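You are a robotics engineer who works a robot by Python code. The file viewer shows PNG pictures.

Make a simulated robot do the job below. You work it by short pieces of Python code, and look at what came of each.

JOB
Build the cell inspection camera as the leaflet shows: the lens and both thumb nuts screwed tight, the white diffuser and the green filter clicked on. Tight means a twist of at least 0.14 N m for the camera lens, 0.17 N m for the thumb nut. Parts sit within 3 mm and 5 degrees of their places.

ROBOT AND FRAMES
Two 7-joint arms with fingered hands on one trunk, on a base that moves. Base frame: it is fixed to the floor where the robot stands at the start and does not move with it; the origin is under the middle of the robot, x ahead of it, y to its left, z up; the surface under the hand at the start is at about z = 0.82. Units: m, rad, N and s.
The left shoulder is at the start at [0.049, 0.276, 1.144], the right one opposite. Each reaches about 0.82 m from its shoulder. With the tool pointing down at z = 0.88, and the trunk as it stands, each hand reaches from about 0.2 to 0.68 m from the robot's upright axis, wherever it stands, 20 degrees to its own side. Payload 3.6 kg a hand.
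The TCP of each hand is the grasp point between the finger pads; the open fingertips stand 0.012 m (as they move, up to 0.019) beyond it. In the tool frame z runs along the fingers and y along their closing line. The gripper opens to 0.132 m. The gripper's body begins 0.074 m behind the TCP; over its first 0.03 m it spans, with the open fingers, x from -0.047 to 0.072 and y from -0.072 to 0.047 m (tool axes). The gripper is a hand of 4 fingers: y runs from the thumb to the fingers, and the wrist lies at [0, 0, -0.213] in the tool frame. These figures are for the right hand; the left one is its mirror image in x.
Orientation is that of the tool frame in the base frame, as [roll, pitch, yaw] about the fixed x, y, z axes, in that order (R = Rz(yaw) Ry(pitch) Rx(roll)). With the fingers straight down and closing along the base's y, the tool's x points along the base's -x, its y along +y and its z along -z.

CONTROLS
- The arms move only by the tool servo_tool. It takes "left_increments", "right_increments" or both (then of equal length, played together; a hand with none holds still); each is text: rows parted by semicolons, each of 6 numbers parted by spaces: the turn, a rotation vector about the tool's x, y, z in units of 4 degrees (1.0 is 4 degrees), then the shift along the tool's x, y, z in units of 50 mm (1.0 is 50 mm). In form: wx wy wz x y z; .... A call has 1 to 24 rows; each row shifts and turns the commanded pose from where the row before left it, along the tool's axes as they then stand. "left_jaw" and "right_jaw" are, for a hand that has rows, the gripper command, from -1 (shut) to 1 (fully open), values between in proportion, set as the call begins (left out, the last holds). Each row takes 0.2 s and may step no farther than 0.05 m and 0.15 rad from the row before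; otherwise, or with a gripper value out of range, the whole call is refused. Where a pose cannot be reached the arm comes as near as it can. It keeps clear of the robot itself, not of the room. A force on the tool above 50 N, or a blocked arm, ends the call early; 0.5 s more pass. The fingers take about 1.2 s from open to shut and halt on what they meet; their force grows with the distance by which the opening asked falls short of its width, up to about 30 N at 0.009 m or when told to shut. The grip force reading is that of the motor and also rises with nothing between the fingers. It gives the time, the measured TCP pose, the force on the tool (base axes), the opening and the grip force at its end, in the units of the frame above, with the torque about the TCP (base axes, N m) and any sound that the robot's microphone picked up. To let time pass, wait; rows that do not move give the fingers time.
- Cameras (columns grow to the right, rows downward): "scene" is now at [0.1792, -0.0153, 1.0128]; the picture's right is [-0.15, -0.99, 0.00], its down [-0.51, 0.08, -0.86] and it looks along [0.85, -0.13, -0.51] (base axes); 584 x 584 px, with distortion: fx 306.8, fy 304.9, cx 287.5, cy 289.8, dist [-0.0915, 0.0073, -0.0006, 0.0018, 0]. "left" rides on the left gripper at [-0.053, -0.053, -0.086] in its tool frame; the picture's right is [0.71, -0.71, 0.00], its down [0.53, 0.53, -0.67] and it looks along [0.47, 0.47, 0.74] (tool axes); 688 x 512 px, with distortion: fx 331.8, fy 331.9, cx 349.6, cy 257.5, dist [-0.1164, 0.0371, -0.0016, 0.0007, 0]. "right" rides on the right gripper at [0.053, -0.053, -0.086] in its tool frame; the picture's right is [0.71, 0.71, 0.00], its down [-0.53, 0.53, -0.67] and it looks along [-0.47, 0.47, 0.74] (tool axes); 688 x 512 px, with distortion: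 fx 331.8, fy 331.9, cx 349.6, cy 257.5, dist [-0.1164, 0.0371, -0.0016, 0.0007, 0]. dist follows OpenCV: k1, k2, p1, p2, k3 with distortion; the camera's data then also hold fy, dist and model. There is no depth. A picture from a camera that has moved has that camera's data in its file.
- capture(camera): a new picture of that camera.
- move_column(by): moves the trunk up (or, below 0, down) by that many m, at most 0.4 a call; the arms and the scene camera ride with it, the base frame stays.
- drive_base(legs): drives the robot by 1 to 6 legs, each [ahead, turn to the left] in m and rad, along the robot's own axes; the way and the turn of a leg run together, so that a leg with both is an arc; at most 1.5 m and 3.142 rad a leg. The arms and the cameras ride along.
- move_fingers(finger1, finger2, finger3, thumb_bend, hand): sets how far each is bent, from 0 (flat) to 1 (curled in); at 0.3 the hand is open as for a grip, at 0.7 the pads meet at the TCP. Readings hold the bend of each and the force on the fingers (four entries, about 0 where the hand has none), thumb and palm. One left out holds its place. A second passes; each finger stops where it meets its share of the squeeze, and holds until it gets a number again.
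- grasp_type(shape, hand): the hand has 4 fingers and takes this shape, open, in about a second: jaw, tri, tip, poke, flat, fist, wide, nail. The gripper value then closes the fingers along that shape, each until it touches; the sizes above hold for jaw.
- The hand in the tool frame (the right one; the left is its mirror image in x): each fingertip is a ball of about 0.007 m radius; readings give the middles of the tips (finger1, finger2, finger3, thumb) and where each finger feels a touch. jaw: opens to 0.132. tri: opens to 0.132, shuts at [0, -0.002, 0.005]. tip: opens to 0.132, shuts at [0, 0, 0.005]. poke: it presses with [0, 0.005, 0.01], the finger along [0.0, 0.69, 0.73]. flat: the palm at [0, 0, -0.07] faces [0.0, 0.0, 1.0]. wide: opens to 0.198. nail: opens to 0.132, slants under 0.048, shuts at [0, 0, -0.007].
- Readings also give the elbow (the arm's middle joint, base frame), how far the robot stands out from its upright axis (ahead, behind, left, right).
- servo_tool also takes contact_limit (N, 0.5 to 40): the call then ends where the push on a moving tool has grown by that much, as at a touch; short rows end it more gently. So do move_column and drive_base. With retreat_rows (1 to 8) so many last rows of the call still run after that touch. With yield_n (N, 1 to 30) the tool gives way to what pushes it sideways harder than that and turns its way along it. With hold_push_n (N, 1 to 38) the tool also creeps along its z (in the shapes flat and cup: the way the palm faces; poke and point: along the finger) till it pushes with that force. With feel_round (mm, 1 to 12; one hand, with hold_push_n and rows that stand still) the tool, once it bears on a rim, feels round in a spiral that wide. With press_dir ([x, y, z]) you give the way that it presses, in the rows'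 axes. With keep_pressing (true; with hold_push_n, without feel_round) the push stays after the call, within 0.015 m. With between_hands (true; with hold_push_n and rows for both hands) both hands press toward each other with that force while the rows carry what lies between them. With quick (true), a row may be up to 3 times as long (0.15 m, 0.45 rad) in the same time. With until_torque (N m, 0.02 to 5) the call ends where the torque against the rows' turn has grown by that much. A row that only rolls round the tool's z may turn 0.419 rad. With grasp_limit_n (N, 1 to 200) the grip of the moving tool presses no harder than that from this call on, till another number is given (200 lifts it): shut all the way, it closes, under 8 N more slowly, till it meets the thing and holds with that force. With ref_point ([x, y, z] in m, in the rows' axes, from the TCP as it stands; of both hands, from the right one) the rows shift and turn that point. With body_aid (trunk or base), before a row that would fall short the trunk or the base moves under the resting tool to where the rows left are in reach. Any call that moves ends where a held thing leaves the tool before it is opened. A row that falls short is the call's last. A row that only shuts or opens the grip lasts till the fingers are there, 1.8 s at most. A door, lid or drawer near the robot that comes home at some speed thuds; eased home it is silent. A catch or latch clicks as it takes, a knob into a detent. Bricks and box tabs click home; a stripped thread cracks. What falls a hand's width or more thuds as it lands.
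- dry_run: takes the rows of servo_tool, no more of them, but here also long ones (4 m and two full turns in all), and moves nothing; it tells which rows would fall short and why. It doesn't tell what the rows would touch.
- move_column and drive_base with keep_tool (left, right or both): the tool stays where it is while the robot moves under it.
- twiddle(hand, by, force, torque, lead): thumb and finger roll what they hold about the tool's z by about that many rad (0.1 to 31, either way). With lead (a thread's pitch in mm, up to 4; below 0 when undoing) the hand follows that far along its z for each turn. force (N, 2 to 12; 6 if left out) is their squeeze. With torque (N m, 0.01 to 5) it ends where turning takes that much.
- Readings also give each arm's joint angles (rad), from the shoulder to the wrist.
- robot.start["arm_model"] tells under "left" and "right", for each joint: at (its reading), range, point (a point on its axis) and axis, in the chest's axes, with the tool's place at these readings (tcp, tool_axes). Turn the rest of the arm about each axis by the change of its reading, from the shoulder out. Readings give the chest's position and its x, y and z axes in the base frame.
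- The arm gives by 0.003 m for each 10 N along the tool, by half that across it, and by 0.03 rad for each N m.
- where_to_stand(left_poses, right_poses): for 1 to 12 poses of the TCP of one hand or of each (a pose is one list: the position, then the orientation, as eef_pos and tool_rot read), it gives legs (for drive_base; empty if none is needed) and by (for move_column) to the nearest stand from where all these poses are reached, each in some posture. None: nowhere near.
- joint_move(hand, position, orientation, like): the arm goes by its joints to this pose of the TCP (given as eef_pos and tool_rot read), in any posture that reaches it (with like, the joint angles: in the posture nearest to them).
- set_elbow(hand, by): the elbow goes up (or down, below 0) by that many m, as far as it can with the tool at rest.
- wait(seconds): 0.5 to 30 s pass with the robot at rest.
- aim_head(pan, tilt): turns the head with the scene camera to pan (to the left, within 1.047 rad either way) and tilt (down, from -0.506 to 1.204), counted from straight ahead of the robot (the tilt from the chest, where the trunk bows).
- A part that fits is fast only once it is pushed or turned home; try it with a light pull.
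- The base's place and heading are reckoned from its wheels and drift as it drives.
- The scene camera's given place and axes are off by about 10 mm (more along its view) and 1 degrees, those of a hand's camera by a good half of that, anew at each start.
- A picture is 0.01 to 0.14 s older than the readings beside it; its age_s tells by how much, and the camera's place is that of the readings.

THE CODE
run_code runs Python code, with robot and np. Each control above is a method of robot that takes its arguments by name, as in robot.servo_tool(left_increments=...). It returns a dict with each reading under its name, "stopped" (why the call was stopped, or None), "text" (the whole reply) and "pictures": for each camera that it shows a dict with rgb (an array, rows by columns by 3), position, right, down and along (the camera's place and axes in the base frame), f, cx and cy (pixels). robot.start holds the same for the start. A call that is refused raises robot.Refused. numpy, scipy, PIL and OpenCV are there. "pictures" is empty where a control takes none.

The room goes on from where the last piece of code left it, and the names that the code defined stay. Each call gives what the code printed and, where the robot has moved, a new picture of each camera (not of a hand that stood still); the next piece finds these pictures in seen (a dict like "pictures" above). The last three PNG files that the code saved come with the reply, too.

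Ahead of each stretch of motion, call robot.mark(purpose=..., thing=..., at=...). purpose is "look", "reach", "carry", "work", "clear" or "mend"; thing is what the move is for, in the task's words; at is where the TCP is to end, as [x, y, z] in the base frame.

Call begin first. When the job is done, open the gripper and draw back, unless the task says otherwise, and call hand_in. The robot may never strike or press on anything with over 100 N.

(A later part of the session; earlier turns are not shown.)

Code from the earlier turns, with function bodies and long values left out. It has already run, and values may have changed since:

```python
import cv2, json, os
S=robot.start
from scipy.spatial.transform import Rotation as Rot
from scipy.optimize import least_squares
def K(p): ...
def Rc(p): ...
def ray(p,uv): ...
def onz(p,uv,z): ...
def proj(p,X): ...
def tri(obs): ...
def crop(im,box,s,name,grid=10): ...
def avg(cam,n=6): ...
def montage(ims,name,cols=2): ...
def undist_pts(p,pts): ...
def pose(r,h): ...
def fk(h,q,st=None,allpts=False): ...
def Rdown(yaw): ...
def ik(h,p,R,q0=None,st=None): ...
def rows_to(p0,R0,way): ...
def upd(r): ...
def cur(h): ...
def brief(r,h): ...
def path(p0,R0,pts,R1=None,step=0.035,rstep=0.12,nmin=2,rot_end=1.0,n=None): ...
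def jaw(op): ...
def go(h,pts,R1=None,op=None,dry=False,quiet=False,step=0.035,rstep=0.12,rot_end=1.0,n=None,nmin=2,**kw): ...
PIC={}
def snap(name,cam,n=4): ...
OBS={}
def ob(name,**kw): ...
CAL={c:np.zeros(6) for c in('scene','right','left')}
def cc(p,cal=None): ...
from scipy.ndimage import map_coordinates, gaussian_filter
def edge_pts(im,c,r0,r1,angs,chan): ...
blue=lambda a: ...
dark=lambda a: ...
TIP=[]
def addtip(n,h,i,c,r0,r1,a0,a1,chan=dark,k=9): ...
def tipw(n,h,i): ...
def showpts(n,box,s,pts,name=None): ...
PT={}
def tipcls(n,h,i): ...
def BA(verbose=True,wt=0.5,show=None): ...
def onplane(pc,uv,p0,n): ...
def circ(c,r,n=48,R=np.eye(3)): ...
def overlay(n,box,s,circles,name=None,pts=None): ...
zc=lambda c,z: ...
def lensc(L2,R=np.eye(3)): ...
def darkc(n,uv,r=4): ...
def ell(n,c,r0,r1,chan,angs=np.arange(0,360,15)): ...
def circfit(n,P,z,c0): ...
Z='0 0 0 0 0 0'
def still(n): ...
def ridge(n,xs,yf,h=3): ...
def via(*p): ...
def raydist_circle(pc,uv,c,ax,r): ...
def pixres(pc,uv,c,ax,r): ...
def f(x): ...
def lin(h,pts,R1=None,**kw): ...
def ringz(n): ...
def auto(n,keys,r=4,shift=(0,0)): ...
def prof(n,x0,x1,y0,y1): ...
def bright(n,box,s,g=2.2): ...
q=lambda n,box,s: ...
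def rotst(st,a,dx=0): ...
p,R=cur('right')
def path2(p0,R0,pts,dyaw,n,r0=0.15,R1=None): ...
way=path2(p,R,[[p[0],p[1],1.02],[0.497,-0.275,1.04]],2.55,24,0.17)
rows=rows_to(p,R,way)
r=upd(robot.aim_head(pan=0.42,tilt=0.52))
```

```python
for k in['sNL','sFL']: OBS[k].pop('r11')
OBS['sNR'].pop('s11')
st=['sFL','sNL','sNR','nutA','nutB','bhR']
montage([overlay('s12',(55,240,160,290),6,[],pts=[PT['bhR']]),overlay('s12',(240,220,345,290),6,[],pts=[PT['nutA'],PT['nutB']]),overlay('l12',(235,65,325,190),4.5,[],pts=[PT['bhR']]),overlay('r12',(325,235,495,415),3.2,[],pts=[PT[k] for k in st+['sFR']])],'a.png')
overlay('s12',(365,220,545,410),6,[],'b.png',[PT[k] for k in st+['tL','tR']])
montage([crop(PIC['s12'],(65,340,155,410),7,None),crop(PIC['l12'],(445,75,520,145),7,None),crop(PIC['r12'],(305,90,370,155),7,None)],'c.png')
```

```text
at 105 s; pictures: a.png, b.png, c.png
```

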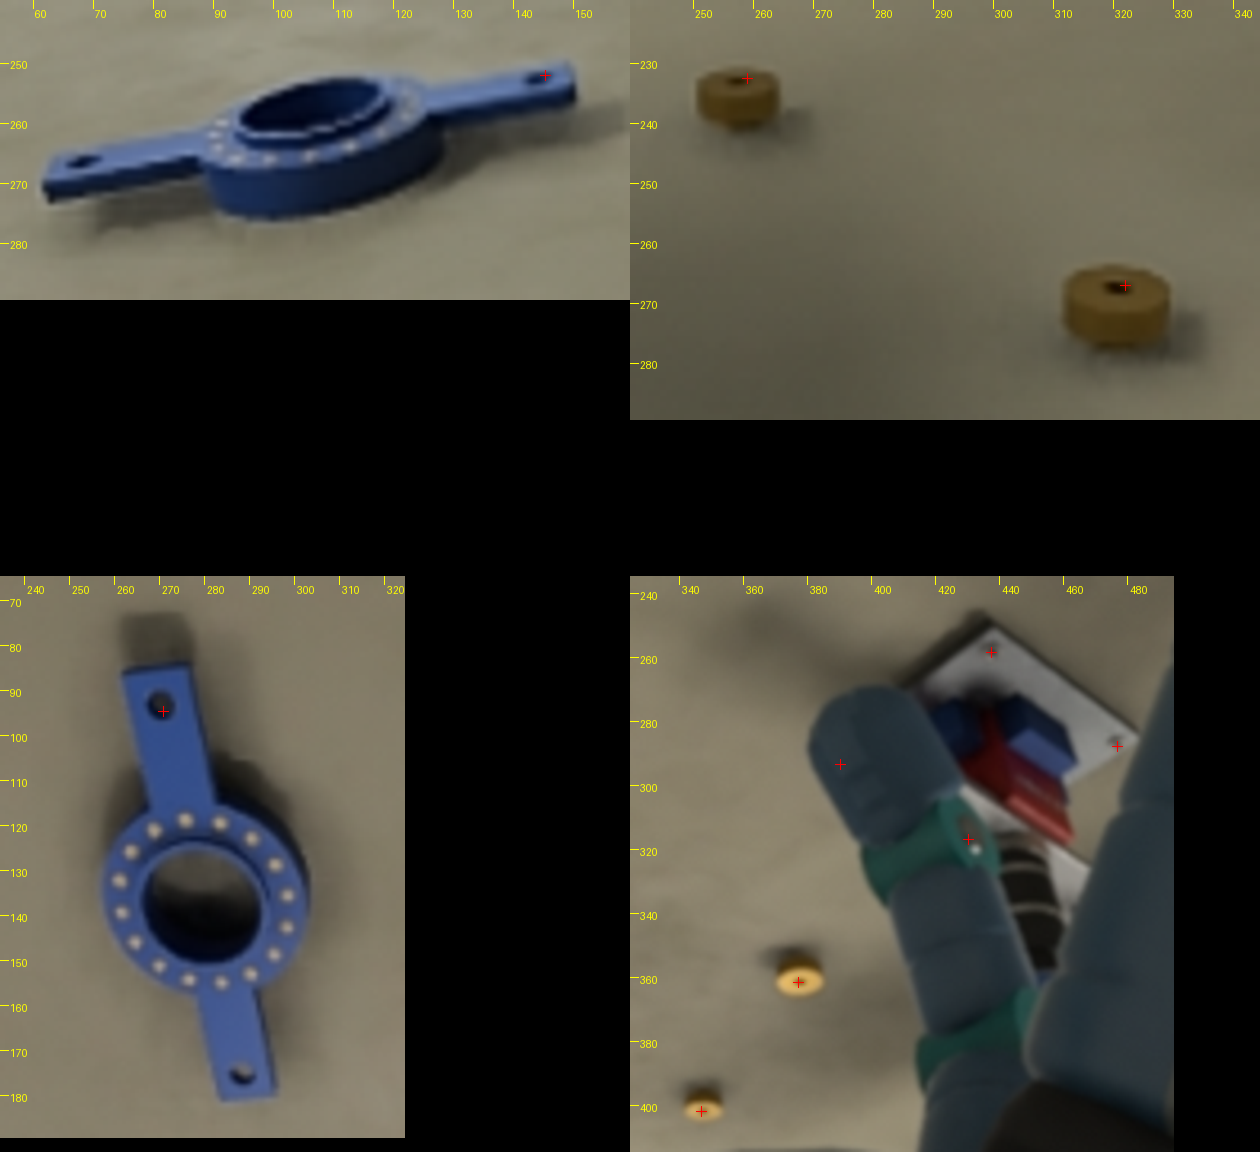

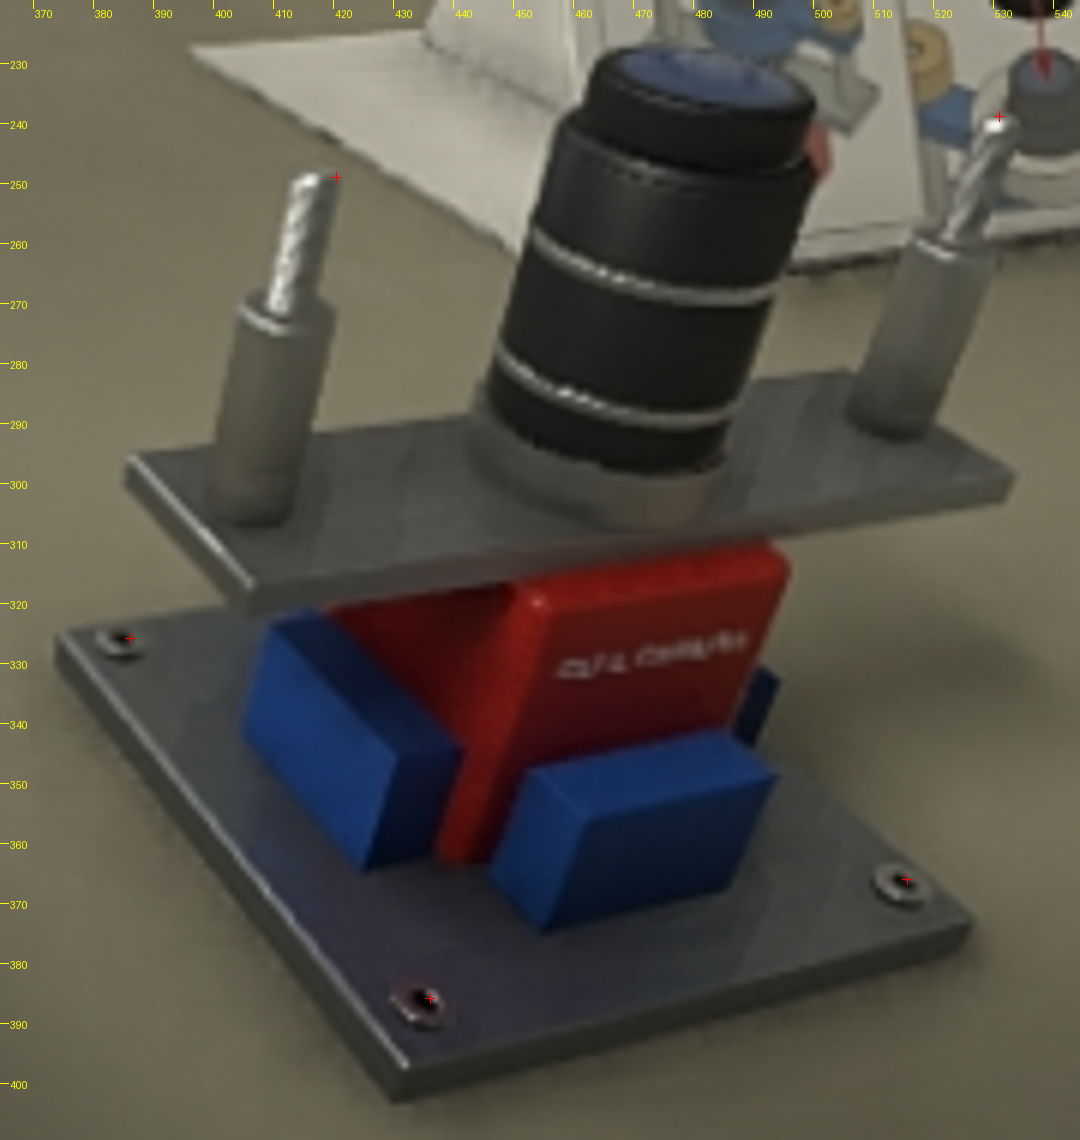

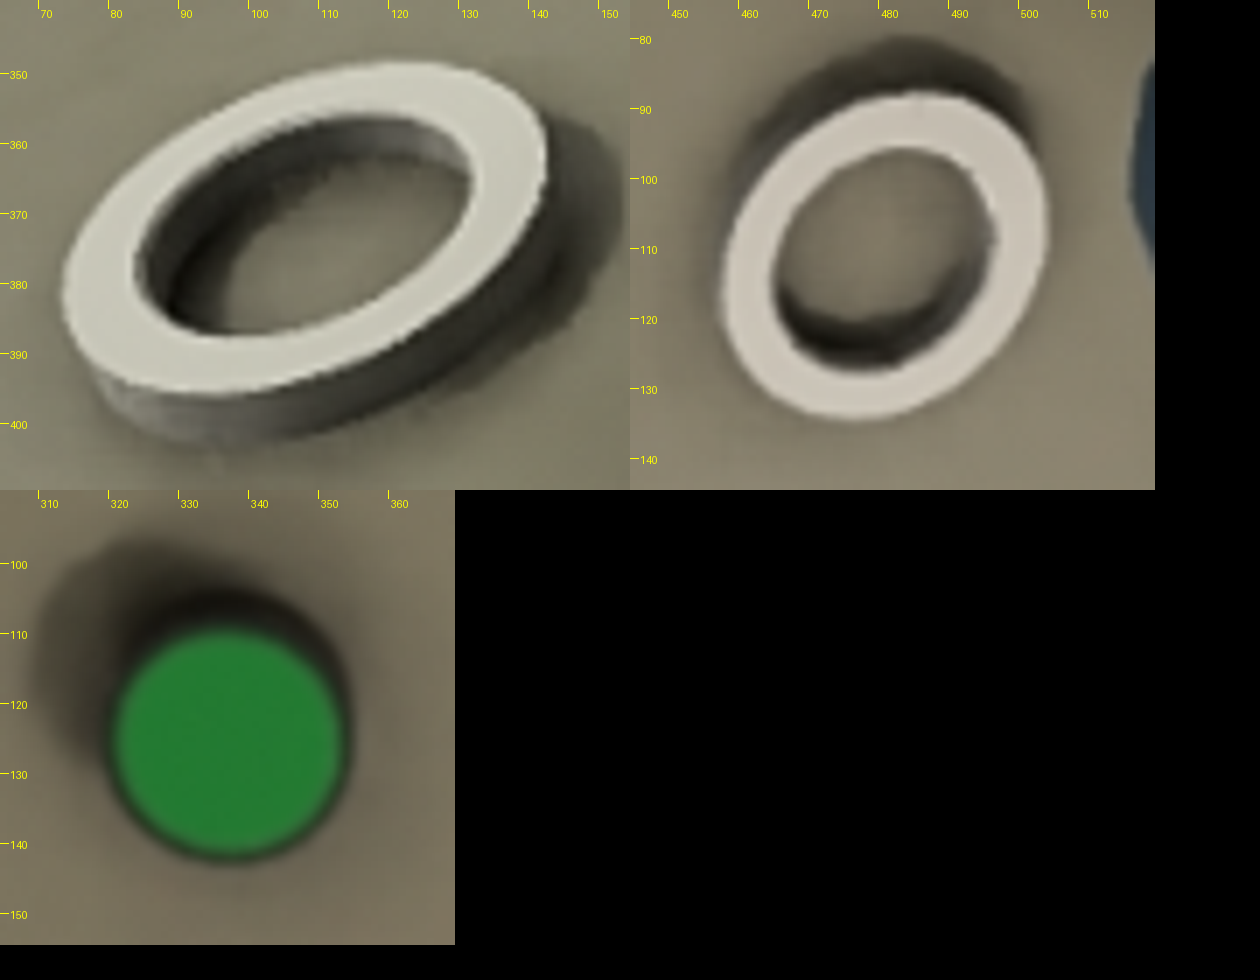

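```python
OLD={n for n in PIC if not n.endswith('12')}
G=np.zeros(3); CUT={}
def cc(p,cal=None):
    n=p if isinstance(p,str) else None
    if n: p=PIC[n]
    x=(cal or CAL)[p['cam']]+(EE.get(n,0) if cal is None else 0); R=Rc(p); R2=R@Rot.from_rotvec(x[:3]).as_matrix(); o=np.array(p['position'])+R@x[3:]
    if n in OLD:
        Rz=Rot.from_euler('z',G[2]).as_matrix(); o=Rz@o+[G[0],G[1],0]; R2=Rz@R2
    q=dict(p); q['position']=o; q['right'],q['down'],q['along']=R2.T; return q
EE={}
from scipy.sparse import lil_matrix
def BA(show=(),wt=0.5,pts=None):
    global G
    names=[k for k in OBS if len(OBS[k])>1]; cams=list(CAL)
    X0=np.array([tri([(cc(n),uv) for n,uv in OBS[k].items()])[0] for k in names])
    used=sorted({n for k in names for n in OBS[k]}|{t[0] for t in TIP}); ui={n:j for j,n in enumerate(used)}
    def cray(n,uv):
        p=PIC[n]; return cv2.undistortPointsIter(np.array(uv,float).reshape(-1,1,2),K(p),np.array(p['dist'],float),None,None,(3,100,1e-10)).reshape(-1,2)
    lab=[(k,n) for k in names for n in OBS[k]]; U=np.array([cray(n,OBS[k][n])[0] for k,n in lab]); ki=np.array([names.index(k) for k,n in lab]); ni=np.array([ui[n] for k,n in lab])
    RC=np.array([Rc(PIC[n]) for n in used]); OC=np.array([PIC[n]['position'] for n in used]); ci=np.array([cams.index(PIC[n]['cam']) for n in used]); old=np.array([n in OLD for n in used]); F=np.array([PIC[n]['f'] for n in used])
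    TD=[];TW=[];TE=[];TZ=[];TC=[];TN=[];TI=[]
    for j,t in enumerate(TIP):
        st=PIC[t[0]]['st']; p,R=pose(st,t[1]); q=np.array(st[t[1]+'_fingertips'][t[2]]); e=np.zeros(3); k=np.argmax(abs(q[:2])); e[k]=np.sign(q[k]); q[1-k]*=0.3
        for u in cray(t[0],t[3]):
            d=np.r_[u,1]; TD.append(d/np.linalg.norm(d));TW.append(p+R@q);TE.append(R@e);TZ.append(R[:,2]);TC.append(tipcls(*t[:3]));TN.append(ui[t[0]]);TI.append(j)
    TD,TW,TE,TZ,TC,TN,TI=map(np.array,(TD,TW,TE,TZ,TC,TN,TI)); NP=30; nX=3*len(names)
    sg=np.concatenate([np.r_[[0.012*s]*3,[0.008*s]*3] for s in(1,.55,.55)])
    def f(x,det=False):
        cal=x[:18].reshape(3,6); rad=x[18]; off=x[19:27].reshape(4,2); g=x[27:30]; X=x[NP:NP+nX].reshape(-1,3); E=x[NP+nX:].reshape(-1,6)
        Y=cal[ci]+E; R=RC@Rot.from_rotvec(Y[:,:3]).as_matrix(); o=OC+np.einsum('nij,nj->ni',RC,Y[:,3:])
        c=np.einsum('ni,nij->nj',TW+TE*off[TC,:1]+TZ*off[TC,1:]-o[TN],R[TN]); et=np.sqrt(np.maximum((c*c).sum(1)-(c*TD).sum(1)**2,1e-12))-rad
        Rz=Rot.from_euler('z',g[2]).as_matrix(); o[old]=o[old]@Rz.T+[g[0],g[1],0]; R[old]=Rz@R[old]
        c=np.einsum('ni,nij->nj',X[ki]-o[ni],R[ni]); e=(c[:,:2]/c[:,2:]-U)*F[ni][:,None]
        if det: return e,et
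        return np.r_[e.ravel()/0.4,et/0.0005*wt,x[:18]/sg,(E[:,:3]/0.001).ravel(),(E[:,3:]/0.0003).ravel(),off.ravel()/0.0015,g/0.01]
    s=least_squares(f,np.r_[np.concatenate([CAL[c] for c in cams]),0.0085,np.zeros(8),G,X0.ravel(),np.zeros(6*len(used))],x_scale=0.001,loss='soft_l1',f_scale=2,max_nfev=40)
    for i,c in enumerate(cams): CAL[c]=s.x[6*i:6*i+6]
    G=s.x[27:30]; sd=np.sqrt(np.diag(np.linalg.inv(s.jac.T@s.jac)))
    for j,k in enumerate(names): PT[k]=s.x[NP+3*j:NP+3+3*j]
    for n in used: EE[n]=s.x[NP+nX+6*ui[n]:][:6]
    print('cost',round(s.cost,1),'rad',s.x[18].round(4),'off',s.x[19:27]*1000,'G',G)
    for i,c in enumerate(cams): print(c,np.degrees(CAL[c][:3]),CAL[c][3:]*1000,'sd',sd[6*i+3:6*i+6]*1000)
    for j,k in enumerate(names):
        if pts is None or k in pts: print(k,PT[k],(sd[NP+3*j:NP+3+3*j]*1000).round(1))
    e,et=f(s.x,True)
    print([(l,v.round(1).tolist()) for l,v in zip(lab,e) if abs(v).max()>0.9 or l[1] in show])
    for j,t in enumerate(TIP):
        if t[0] in show: print(t[:3],(et[TI==j]*1000).round(1))
auto('s12',['nutA','nutB','sFL','sNL','sNR'],3,shift=(-1.3,0.3)); auto('r12',['nutA','nutB'],2); auto('r12',['sNL','sNR'],2,shift=(-0.3,-1))
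ob('bhR',s12=(144.0,252.4),l12=(270.3,93.2)); ob('bhL',s12=(68.4,266.3),l12=(288.6,175.0),r0=(442.6,281.8))
lum=lambda a:a.mean(-1)
def ringpts(n,c,r,z,chan,angs=np.arange(0,360,15),w=3.0):
    # edge points of a level circle, searched radially about its prediction (chan falls outward)
    pc=cc(n); f=gaussian_filter(chan(PIC[n]['rgb'].astype(float)),0.6); out=[]
    for a in np.radians(angs):
        e=np.array([np.cos(a),np.sin(a),0]); u0=proj(pc,zc(c,z)+e*r)[0]; tg=proj(pc,zc(c,z)+e*r+1e-4*np.array([-e[1],e[0],0]))[0]-u0
        d=np.array([tg[1],-tg[0]]);d/=np.linalg.norm(d)
        if d@(proj(pc,zc(c,z)+e*r*1.01)[0]-u0)<0:d=-d
        t=np.arange(-w,w,0.1); Q=u0+np.outer(t,d); v=map_coordinates(f,[Q[:,1],Q[:,0]],order=3,mode='nearest'); out.append(Q[np.argmax(-np.gradient(v))])
    return np.array(out)
def ringobs(key,n,c,r,z,chan,angs=np.arange(0,360,15),w=3.0,add=True):
    for _ in range(2):
        P=ringpts(n,c,r,z,chan,angs,w); c,r,sd=circfit(n,P,z,c)
    print(key,n,c,round(r,4),round(sd,5))
    if add: ob(key,**{n:tuple(proj(cc(n),c)[0])})
    return c,r
green=lambda a:a[...,1]-a[...,0]
for n,u in [('s12',(108,371)),('l12',(481,111)),('s0',(38.5,388))]: ringobs('diff',n,onz(cc(n),u,0.828),0.027,0.828,lum,w=4)
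for n,u in [('r12',(337,125.5)),('r9',(310.3,367)),('s1',(420,278))]: ringobs('filt',n,onz(cc(n),u,0.831),0.0135,0.831,green)
addtip('l12','left',0,(135,92),25,45,-160,-20)
addtip('l12','left',3,(560,92),25,45,-160,-20)
addtip('l12','left',1,(234,335),10,26,-160,-20)
addtip('l12','left',2,(462,335),10,26,-160,-20)
print(proj(cc('l12'),[tipw('l12','left',i) for i in range(4)]))
BA(show=['l12','s12','r12'])
```

```text
s12 nutA [322.1 267.2] [-1.5  0.3]
s12 nutB [259.  232.7] [-1.5  0.3]
s12 sFL [386.2 325.8] [-1.2  1.7]
s12 sNL [436.3 385.9] [-1.3  0.4]
s12 sNR [515.8 366.2] [-0.8  0.4]
r12 nutA [377.1 361.6] [ 0.6 -0.2]
r12 nutB [346.7 402. ] [ 0.7 -0.2]
r12 sNL [476.8 287.7] [-0.6 -1.7]
r12 sNR [437.6 258.4] [ 0.  -0.9]
diff s12 [0.3633 0.1613 0.828 ] 0.029 0.0001
diff l12 [0.3657 0.1578 0.828 ] 0.0291 0.00011
diff s0 [0.3642 0.1601 0.828 ] 0.029 0.00014
filt r12 [ 0.392  -0.4015  0.831 ] 0.0145 7e-05
filt r9 [ 0.3917 -0.4007  0.831 ] 0.0148 0.00028
filt s1 [ 0.3891 -0.3995  0.831 ] 0.0145 0.00031
[[153.8571  96.2387]
 [235.9915 328.3718]
 [455.6499 329.0125]
 [539.8439  94.3254]]
cost 83.9 rad 0.0087 off [-0.2251 -1.0322  1.3991 -0.4601  3.0022  1.4198  0.      0.    ] G [-0.0007 -0.0008  0.0035]
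scene [-0.3669 -0.5985  0.0524] [ 2.9186 -1.3501  3.5082] sd [0.4484 1.0742 0.642 ]
right [-0.3011 -0.3644  0.4953] [  2.6483  -2.3793 -12.0232] sd [0.2698 0.6887 0.7557]
left [-0.7168  0.1592  0.0608] [-0.8232 -3.2718  2.665 ] sd [0.6608 0.8502 0.9438]
sFL [ 0.4406 -0.091   0.8276] [0.4 0.5 1. ]
sNL [ 0.3601 -0.1146  0.8281] [0.4 0.5 1. ]
sNR [ 0.3839 -0.1955  0.8279] [0.4 0.6 1. ]
sFR [ 0.4645 -0.1716  0.8279] [0.4 0.6 1. ]
tR [ 0.428  -0.1964  0.9309] [0.4 0.6 1. ]
tL [ 0.3968 -0.0908  0.9311] [0.5 0.6 1. ]
mount [ 0.4119 -0.1435  0.8893] [0.5 0.6 1. ]
pNL [ 0.3789 -0.0875  0.8816] [0.6 0.6 1.1]
pFL [ 0.4098 -0.0776  0.882 ] [0.6 0.6 1.1]
nutA [ 0.5684 -0.0302  0.8314] [0.5 0.5 1. ]
nutB [0.7041 0.0765 0.8321] [0.7 0.7 1.1]
lens [ 0.5896 -0.1937  0.8729] [0.6 0.6 1.1]
lf [ 0.6037 -0.2523  0.8273] [0.7 0.6 1.3]
bhR [0.6095 0.2442 0.833 ] [1.1 0.9 1.3]
lens2 [ 0.5846 -0.1245  0.8735] [0.6 0.7 1.1]
bhL [0.5568 0.3403 0.8331] [1.1 1.3 1.5]
diff [0.364  0.1616 0.8274] [0.9 0.9 1.3]
filt [ 0.392  -0.4007  0.8305] [0.5 0.5 1.1]
[(('sFL', 's12'), [-0.0, -0.8]), (('sNL', 's12'), [0.3, 0.2]), (('sNL', 'r12'), [0.6, 1.1]), (('sNR', 's12'), [-0.2, 0.0]), (('sNR', 'r12'), [-0.2, 0.5]), (('nutA', 's12'), [0.2, 0.1]), (('nutA', 'r12'), [-0.2, -0.2]), (('nutB', 's12'), [0.2, -0.0]), (('nutB', 'r12'), [0.0, -0.2]), (('bhR', 's12'), [-0.1, 0.1]), (('bhR', 'l12'), [0.0, -0.1]), (('bhL', 's12'), [-0.0, 0.0]), (('bhL', 'l12'), [0.1, 0.1]), (('diff', 's12'), [0.0, 0.1]), (('diff', 'l12'), [0.0, 0.1]), (('filt', 'r12'), [-0.0, -0.2])]
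('l12', 'left', 0) [ 0.6 -0.1 -0.  -0.   0.2  0.4  0.3  0.3  0.2]
('l12', 'left', 3) [ 0.4  0.3  0.1 -0.  -0.2 -0.5 -0.5 -0.5  0.5]
('l12', 'left', 1) [-0.2 -0.1 -0.  -0.1 -0.1  0.2  0.3  0.2  0. ]
('l12', 'left', 2) [-0.3 -0.3 -0.1 -0.3 -0.5 -0.3 -0.2 -0.1 -0. ]
at 105 s; pictures: none, as the robot has not moved
```

```python
B=(PT['bhR']+PT['bhL'])/2; d=PT['bhL']-PT['bhR']; aB=np.arctan2(d[1],d[0]); yB=aB-np.radians(135); print(B,np.degrees(aB),yB)
robot.mark(purpose='reach',thing='blue ring light bridge',at=[B[0],B[1],0.8345])
pts=[[B[0],B[1],0.98],[B[0],B[1],0.875]]
go('left',pts,Rdown(yB),dry=True)
r=go('left',pts,Rdown(yB),op=0.078)
snap('l13','left');snap('s13','scene')
bc=[(B,0.027),(B+[0,0,0.004],0.0168),(PT['bhR'],0.0035),(PT['bhL'],0.0035)]
montage([overlay('l13',(230,20,470,340),3,bc),overlay('s13',(40,170,190,300),5,bc)],'a.png')
```

```text
[0.5831 0.2922 0.833 ] 118.72643254537458 -0.2840273331286065
12 every row is in reach
left fingertips at the last pose, as now bent (base frame): [[0.651, 0.273, 0.872], [0.602, 0.363, 0.872], [0.511, 0.313, 0.871], [0.561, 0.223, 0.871]]
t 108.7 stopped: None
   eef_pos [0.58, 0.2935, 0.8782]
   tool_rot [3.138, -0.004, 2.854]
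   force [0.6, 0.0, 0.3]
   ft_torque [-0.03, 0.01, -0.04]
   opening 0.0784
   grip_force 0.1
   finger forces [0.0, 0.0, 0.1, 0.0, 0.0, 0.0]
   fingertips [[-0.0449, 0.0004, 0.006], [0.0, 0.0455, 0.0063], [0.0452, 0.0002, 0.0066], [0.0003, -0.0465, 0.0059]]
   joint angles [1.138, 1.511, -1.29, 1.737, -1.489, 1.302, -1.011]
  >> left joints allow a turn about the tool's z of: [1.92, -4.014]
   base [0.0057, 0.0162, -0.376] chest [0.0141, 0.018, 1.124]
   err mm [-3.1288  1.2585  3.2   ] deg [ 0.2621  0.1619 -0.2047]
at 109 s; pictures: scene, left, a.png
```

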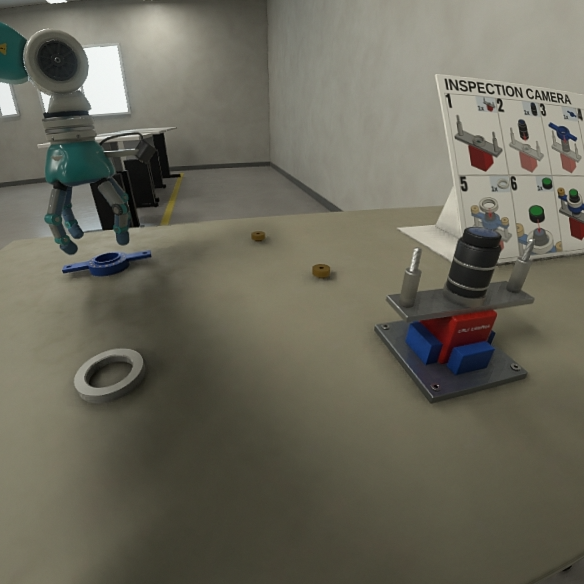

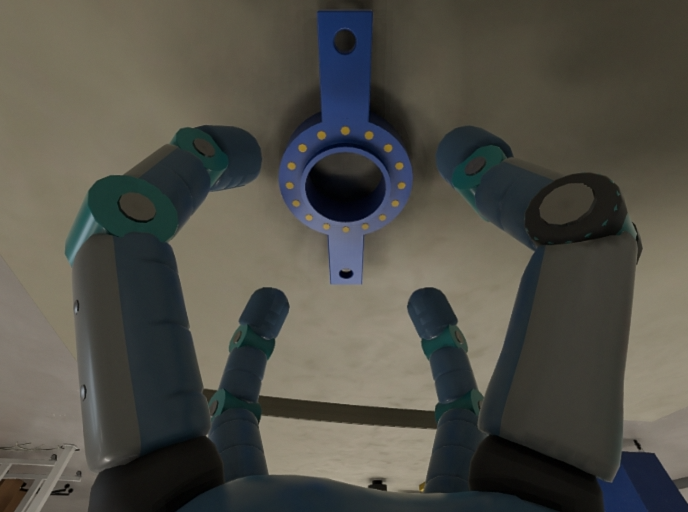

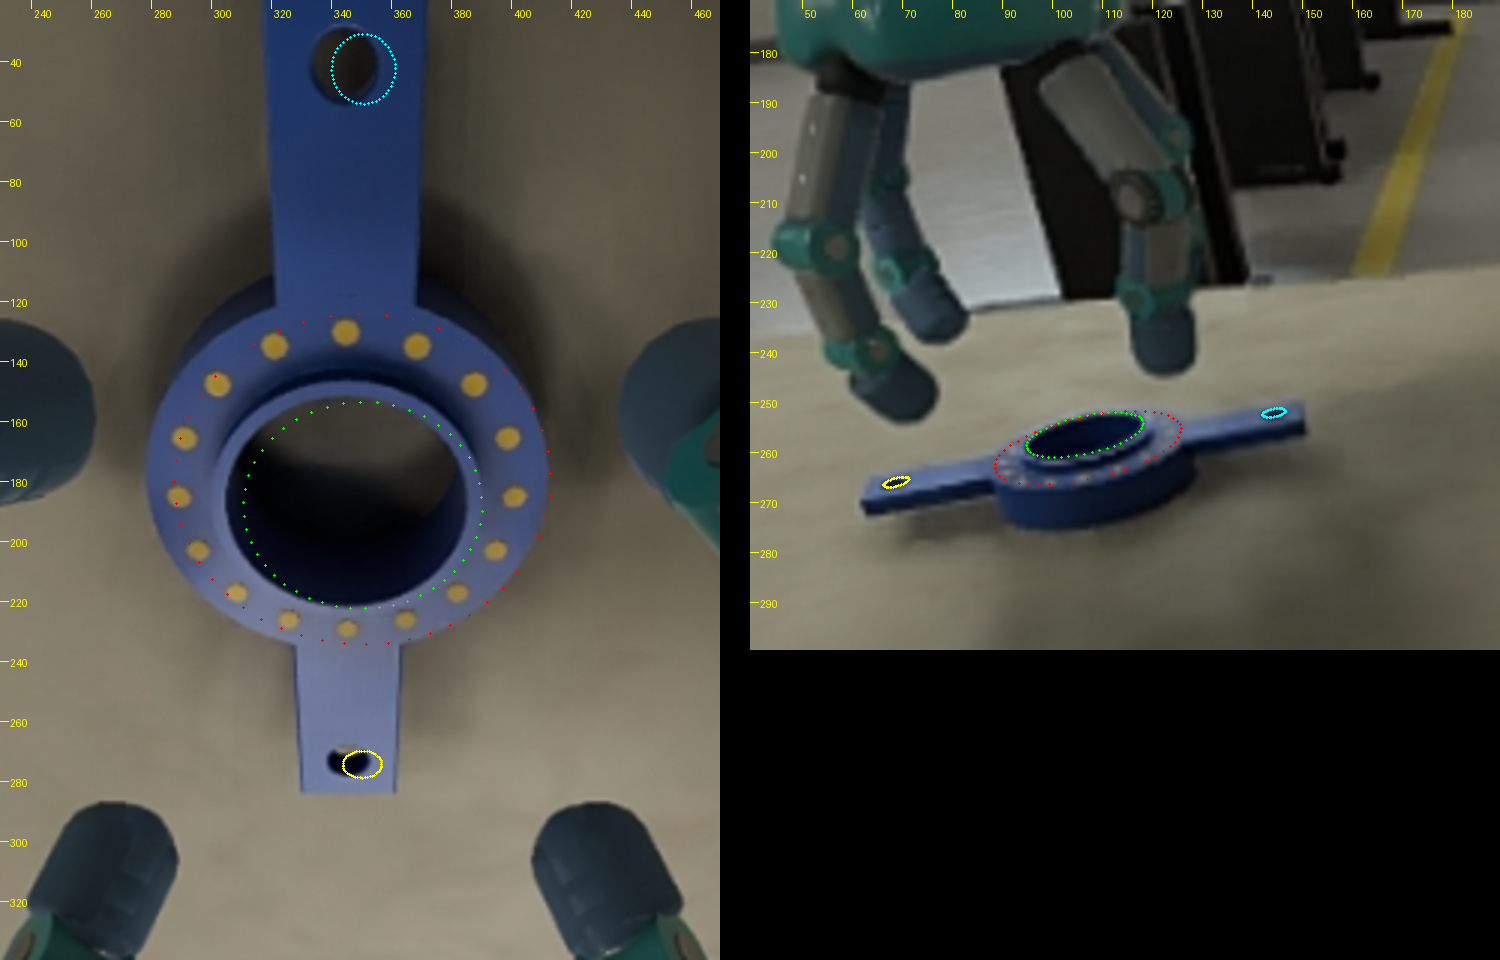

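```python
nblue=lambda a:-(a[...,2]-a[...,0])
nB=lambda a:-a[...,2]
ringobs('bhR','l13',onz(cc('l13'),(344.5,41.5),0.833),0.0036,0.833,nB)
ob('bhL',l13=(345.7,272.9))
def leds(n,box,thr=25):
    a=PIC[n]['rgb'].astype(float); x0,y0,x1,y1=box; y=(a[...,0]-a[...,2])[y0:y1,x0:x1]
    from scipy import ndimage as ni
    lab,k=ni.label(y>thr); out=[]
    for i in range(1,k+1):
        m=lab==i
        if 12<m.sum()<260:
            m=ni.binary_dilation(m,iterations=2); w=np.clip(y+20,0,None)*m; c=ni.center_of_mass(w); out.append((c[1]+x0,c[0]+y0))
    return np.array(out)
Ld=leds('l13',(280,120,410,236),30); print(len(Ld))
W=np.array([onz(cc('l13'),u,0.833) for u in Ld]); keep=abs(np.linalg.norm(W[:,:2]-(B[:2]+[0.002,0.001]),axis=1)-0.0245)<0.004; Ld=Ld[keep]; print(len(Ld))
c,rl,sd=circfit('l13',Ld,0.833,B); print(c,rl,sd)
addtip('l13','left',0,(232,156),20,38,-80,60)
addtip('l13','left',3,(466,156),20,38,-240,-100)
addtip('l13','left',1,(268,307),12,28,-140,10)
addtip('l13','left',2,(428,307),12,28,-190,-40)
addtip('s13','left',3,(122,238.5),4,10,10,170,blue)
addtip('s13','left',1,(71,248),4,10,-10,120,blue)
addtip('s13','left',0,(77,232),4,10,0,120,blue)
print(proj(cc('s13'),[tipw('s13','left',i) for i in range(4)]))
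```

```text
bhR l13 [0.6114 0.245  0.833 ] 0.0038 6e-05
16
16
[0.5853 0.293  0.833 ] 0.024179504833735717 1.951150577748522e-05
[[120.8995 225.7226]
 [ 77.4031 232.6293]
 [ 71.3031 246.9347]
 [120.9626 238.4863]]
at 109 s; pictures: none, as the robot has not moved
```

```python
TIP[-2]=('s13','left',2,TIP[-2][3]); TIP[-1]=('s13','left',1,TIP[-1][3])
ob('bc',l13=tuple(proj(cc('l13'),c)[0]))
Ld12=[]
c12,_=ringobs('bc0','l12',B,0.028,0.833,blue,angs=[a for a in range(0,360,10) if abs(((a-118.7+90)%180)-90)>25 and (abs(((a-118.7+180)%360)-180)<95)],add=False)
auto('s13',['nutA','nutB','sNL','sNR'],3); ob('bhR',s13=(144.0,252.3)); ob('bhL',s13=(68.4,266.1))
BA(show=['l12','l13','s13'],pts=['bhR','bhL','diff'])
c,rl,sd=circfit('l13',Ld,(PT['bhR'][2]+PT['bhL'][2])/2,B); print(c,rl,sd)
B=(PT['bhR']+PT['bhL'])/2; d=PT['bhL']-PT['bhR']; aB=np.arctan2(d[1],d[0]); print(B,np.degrees(aB),np.linalg.norm(d))
p,R=cur('left'); print(R.T@(c-p))
```

```text
bc0 l12 [0.5834 0.2922 0.833 ] 0.0295 0.00023
s13 nutA [321.3 267.1] [-0.4  0.3]
s13 nutB [258.1 232.6] [-0.5  0.4]
s13 sNL [436.  385.9] [-0.6  0.1]
s13 sNR [515.6 366. ] [-0.1  0.2]
cost 105.8 rad 0.0087 off [-0.3075 -0.9635  1.3725 -0.3861  2.8135  1.3613  0.     -0.    ] G [-0.0009 -0.0009  0.0037]
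scene [-0.3325 -0.5996 -0.0415] [ 3.057  -0.9861  3.4857] sd [0.4173 1.0261 0.6155]
right [-0.2486 -0.3351  0.4608] [  2.5835  -2.3134 -11.8259] sd [0.2662 0.6759 0.7426]
left [-0.7008  0.2386  0.0694] [ 0.7293 -3.0014  2.7386] sd [0.7177 0.7279 0.8276]
bhR [0.6087 0.2441 0.8323] [0.3 0.3 1. ]
bhL [0.5561 0.3405 0.8321] [0.3 0.4 1. ]
diff [0.3632 0.1612 0.8271] [0.5 0.5 1.1]
[(('sNL', 'r12'), [0.6, 1.1]), (('sNL', 's13'), [0.2, 0.1]), (('sNR', 's13'), [-0.2, -0.0]), (('nutA', 's13'), [0.1, -0.2]), (('nutB', 's13'), [0.2, -0.4]), (('bhR', 'l12'), [0.1, 0.0]), (('bhR', 'l13'), [-0.0, 0.0]), (('bhR', 's13'), [0.1, -0.2]), (('bhL', 'l12'), [0.0, 0.1]), (('bhL', 'l13'), [-0.0, -0.0]), (('bhL', 's13'), [-0.0, -0.2]), (('diff', 'l12'), [0.0, 0.1])]
('l12', 'left', 0) [ 0.2 -0.4 -0.3 -0.2  0.1  0.4  0.4  0.5  0.6]
('l12', 'left', 3) [-0.1 -0.2 -0.3 -0.3 -0.4 -0.5 -0.3 -0.2  0.9]
('l12', 'left', 1) [-0.7 -0.6 -0.4 -0.4 -0.2  0.2  0.5  0.5  0.5]
('l12', 'left', 2) [-0.9 -0.8 -0.5 -0.5 -0.5 -0.2  0.1  0.3  0.5]
('l13', 'left', 0) [ 0.3  0.2  0.2 -0.1 -0.3 -0.4 -0.5 -0.4 -0.7]
('l13', 'left', 3) [0.9 0.7 0.9 0.  1.  1.  0.8 0.4 0. ]
('l13', 'left', 1) [ 0.2  0.3  0.3  0.   0.   0.2 -0.1 -0.1 -0.1]
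('l13', 'left', 2) [ 0.2  0.1  0.1  0.1 -0.2 -0.3 -0.2 -0.2 -0.2]
('s13', 'left', 3) [-0.9 -0.5 -0.8 -0.8 -0.7 -0.3 -0.3 -0.2 -0.1]
('s13', 'left', 2) [-0.1 -0.  -0.1 -0.1 -0.2 -0.1 -0.4 -0.1 -0.6]
('s13', 'left', 1) [ 0.9  0.4  0.2  0.2  0.2 -0.1 -0.2 -0.4 -0.2]
[0.5823 0.2924 0.8322] 0.024380377901389624 2.1362123862667213e-05
[0.5824 0.2923 0.8322] 118.6156614275039 0.10981536659876341
[-0.0027 -0.0006  0.046 ]
at 109 s; pictures: none, as the robot has not moved
```

```python
yB=aB-np.radians(135)
r=go('left',[[B[0],B[1],0.841]],Rdown(yB),step=0.015,quiet=True); print(r['left_eef_pos'])
r=go('left',[[B[0],B[1],0.834]],Rdown(yB),n=2,contact_limit=4)
```

```text
[0.5826, 0.2913, 0.8389]
t 110.6 stopped: None
   eef_pos [0.5827, 0.2936, 0.8358]
   tool_rot [-3.139, 0.005, 2.855]
   force [-0.7, 0.4, -0.1]
   ft_torque [-0.01, 0.03, 0.04]
   opening 0.0784
   grip_force 0.0
   finger forces [0.0, 0.0, 0.0, 0.0, 0.0, 0.0]
   fingertips [[-0.0449, 0.0004, 0.006], [0.0, 0.0455, 0.0063], [0.0452, 0.0002, 0.0066], [0.0003, -0.0465, 0.0059]]
   joint angles [1.084, 1.464, -1.335, 1.705, -1.536, 1.199, -1.007]
  >> left joints allow a turn about the tool's z of: [1.92, -4.014]
   base [0.0057, 0.0161, -0.376] chest [0.0151, 0.0174, 1.1261]
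   err mm [0.3336 1.3492 1.8   ] deg [-0.2234 -0.2329 -0.0366]
at 111 s; pictures: scene, left
```

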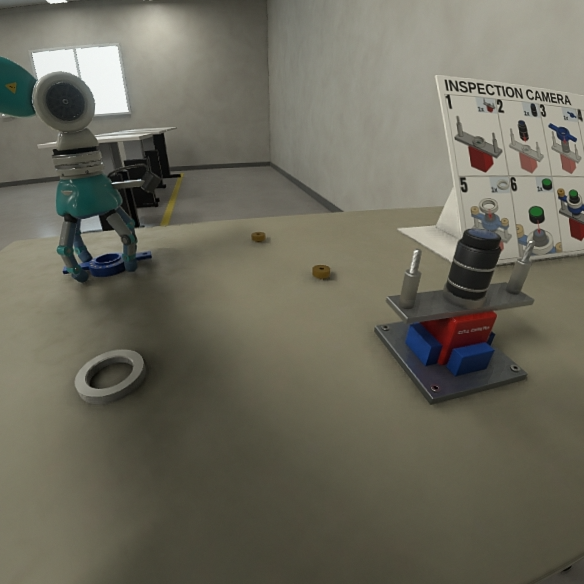

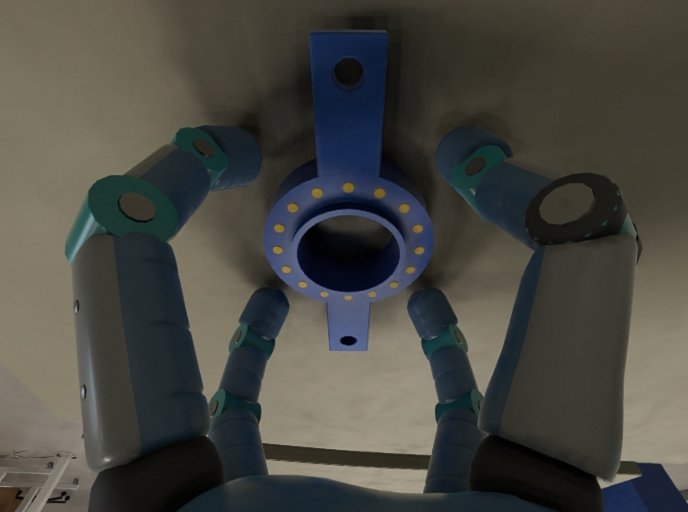

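```python
CMD={'left':(np.array([0.5826,0.2930,0.8352]),Rdown(yB)),'right':cur('right')}
def send(h,way,op=None,quiet=False,blend=0.3,**kw):
    p0,R0=CMD[h]; a={h+'_increments':rows_to(p0,R0,way)}
    if op is not None: a[h+'_jaw']=jaw(op)
    r=upd(robot.servo_tool(**a,**kw)); pm,Rm=cur(h); pt,Rt=np.array(way[-1][0],float),way[-1][1]
    if not quiet: brief(r,h)
    print('   err mm',((pm-pt)*1000).round(1),'deg',np.degrees(Rot.from_matrix(Rm@Rt.T).as_rotvec()).round(2),'| stopped:',r['stopped'])
    if r['stopped'] or 'hold_push_n' in kw or 'yield_n' in kw: CMD[h]=(pm,Rm)
    else: CMD[h]=(pt+blend*(pm-pt),Rot.from_rotvec(blend*Rot.from_matrix(Rm@Rt.T).as_rotvec()).as_matrix()@Rt)
    return r
def go(h,pts,R1=None,op=None,dry=False,quiet=False,step=0.035,rstep=0.12,rot_end=1.0,n=None,nmin=2,**kw):
    p0,R0=CMD[h]; way=path(p0,R0,pts,R1,step,rstep,nmin,rot_end,n)
    if dry: print(len(way),robot.dry_run(**{h+'_increments':rows_to(p0,R0,way)})['text']); return
    return send(h,way,op,quiet,**kw)
r=go('left',[[B[0],B[1],0.8337]],Rdown(yB),n=1,quiet=True,op=0.068)
r=upd(robot.servo_tool(left_increments=Z,left_jaw=-1,grasp_limit_n=20)); brief(r,'left')
snap('l14','left');snap('s14','scene')
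crop(PIC['s14'],(40,210,170,300),8,'a.png')
```

```text
err mm [ 0.2 -1.8  1. ] deg [-0.22 -0.23  0.08] | stopped: None
t 112.4 stopped: None
   eef_pos [0.5825, 0.2907, 0.8346]
   tool_rot [-3.139, 0.005, 2.857]
   force [0.4, 0.5, -0.4]
   ft_torque [0.01, -0.01, 0.01]
   opening 0.0524
   grip_force 19.4
   finger forces [17.7, 17.7, 17.3, 0.0, 18.6, 0.0]
   fingertips [[-0.033, -0.0005, 0.0045], [0.0003, 0.0327, 0.005], [0.0323, -0.0005, 0.0055], [-0.0012, -0.032, 0.0049]]
   joint angles [1.082, 1.459, -1.337, 1.703, -1.539, 1.197, -1.004]
  >> left joints allow a turn about the tool's z of: [1.92, -4.014]
   base [0.0057, 0.0161, -0.376] chest [0.0151, 0.0174, 1.1261]
at 112 s; pictures: scene, left, a.png
```

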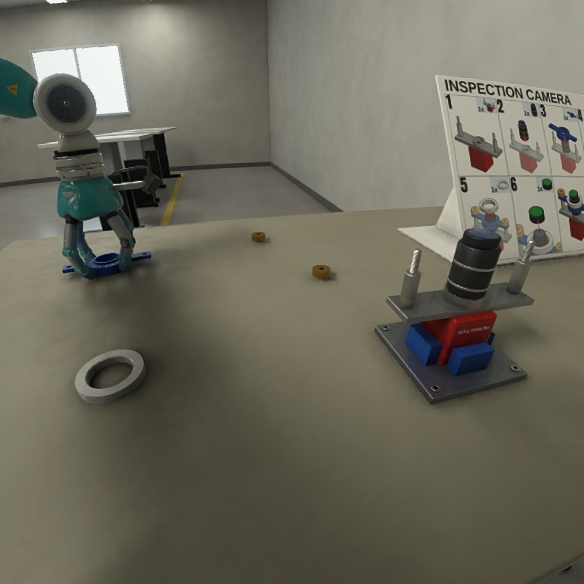

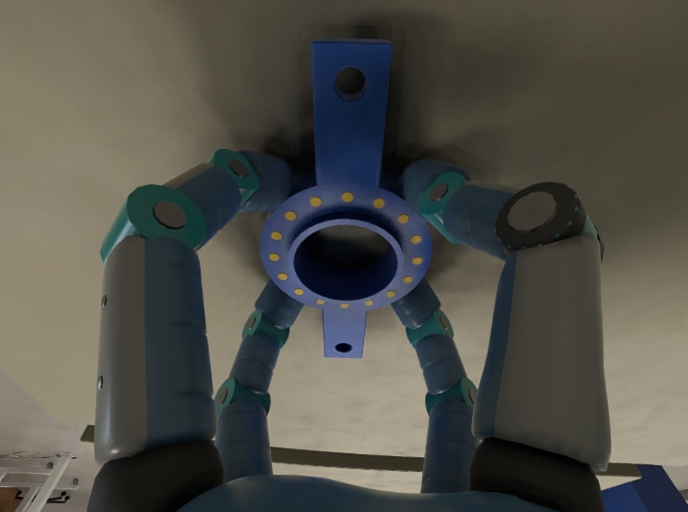

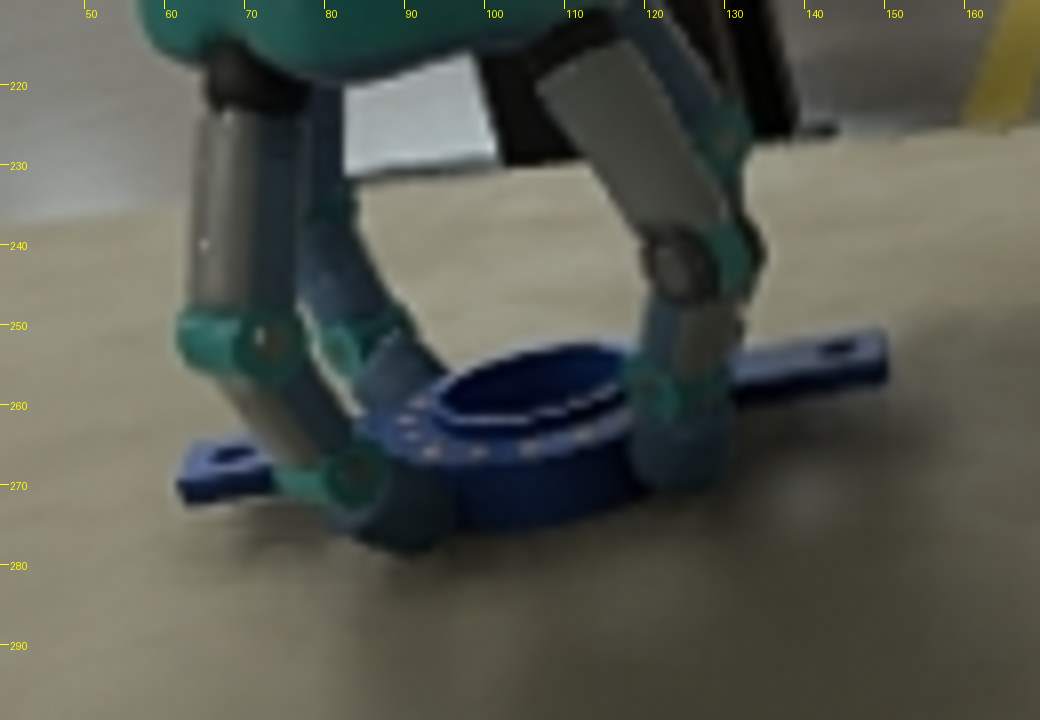

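```python
M=np.array([0.4121,-0.1436,0.8893])
p,R=cur('left'); yT=np.radians(104.8-135+1.5)
robot.mark(purpose='carry',thing='blue ring light bridge',at=[M[0],M[1],0.918])
pts=[[p[0],p[1],0.93],[0.53,0.12,1.0],[M[0]+0.01,M[1]+0.03,1.01],[M[0],M[1],0.968]]
go('left',pts,Rdown(yT),dry=True,step=0.036)
w=path(*CMD['left'],pts,Rdown(yT),step=0.036); print(np.array([a for a,b in w])[-8:])
```

```text
21 every row is in reach
left fingertips at the last pose, as now bent (base frame): [[0.444, -0.16, 0.962], [0.43, -0.115, 0.962], [0.387, -0.129, 0.962], [0.399, -0.172, 0.962]]
[[ 0.4727 -0.0041  1.0053]
 [ 0.4594 -0.033   1.006 ]
 [ 0.447  -0.0601  1.0056]
 [ 0.4357 -0.0851  1.0039]
 [ 0.426  -0.1071  0.9998]
 [ 0.4187 -0.1248  0.991 ]
 [ 0.4146 -0.1361  0.9785]
 [ 0.4121 -0.1436  0.968 ]]
at 112 s; pictures: scene
```

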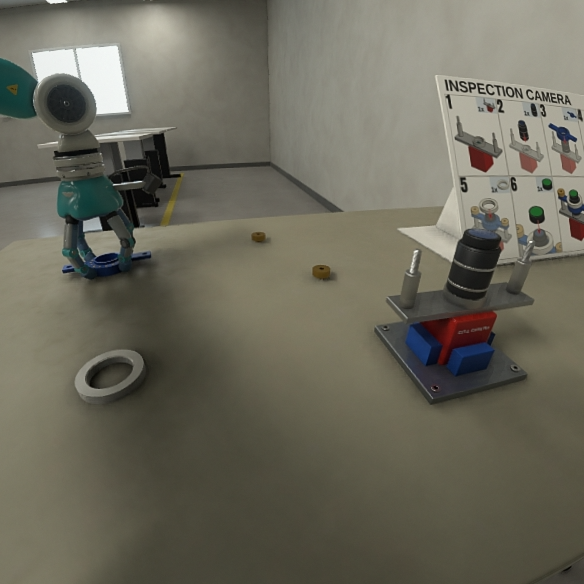

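```python
r=go('left',pts,Rdown(yT),step=0.036)
snap('l15','left');snap('s15','scene');snap('r15','right')
crop(PIC['s15'],(365,140,575,330),6,'a.png')
crop(PIC['l15'],(240,20,460,380),3.2,'b.png',20)
```

```text
t 117.1 stopped: None
   eef_pos [0.4162, -0.1424, 0.9666]
   tool_rot [-3.139, 0.0, 2.645]
   force [-0.2, -0.5, -1.1]
   ft_torque [-0.01, 0.03, 0.0]
   opening 0.0529
   grip_force 20.0
   finger forces [18.6, 18.5, 17.6, 0.1, 18.9, 0.0]
   fingertips [[-0.033, -0.0005, 0.0045], [0.0003, 0.0327, 0.005], [0.0323, -0.0005, 0.0055], [-0.0012, -0.032, 0.0049]]
   joint angles [1.682, 0.433, -1.299, 1.491, -1.463, 1.559, -0.3]
  >> left joints allow a turn about the tool's z of: [2.618, -3.316]
   base [0.0057, 0.0161, -0.376] chest [0.0153, 0.0173, 1.1264]
   err mm [ 4.1  1.2 -1.4] deg [-0.13  0.07  0.25] | stopped: None
at 117 s; pictures: scene, left, a.png, b.png
```

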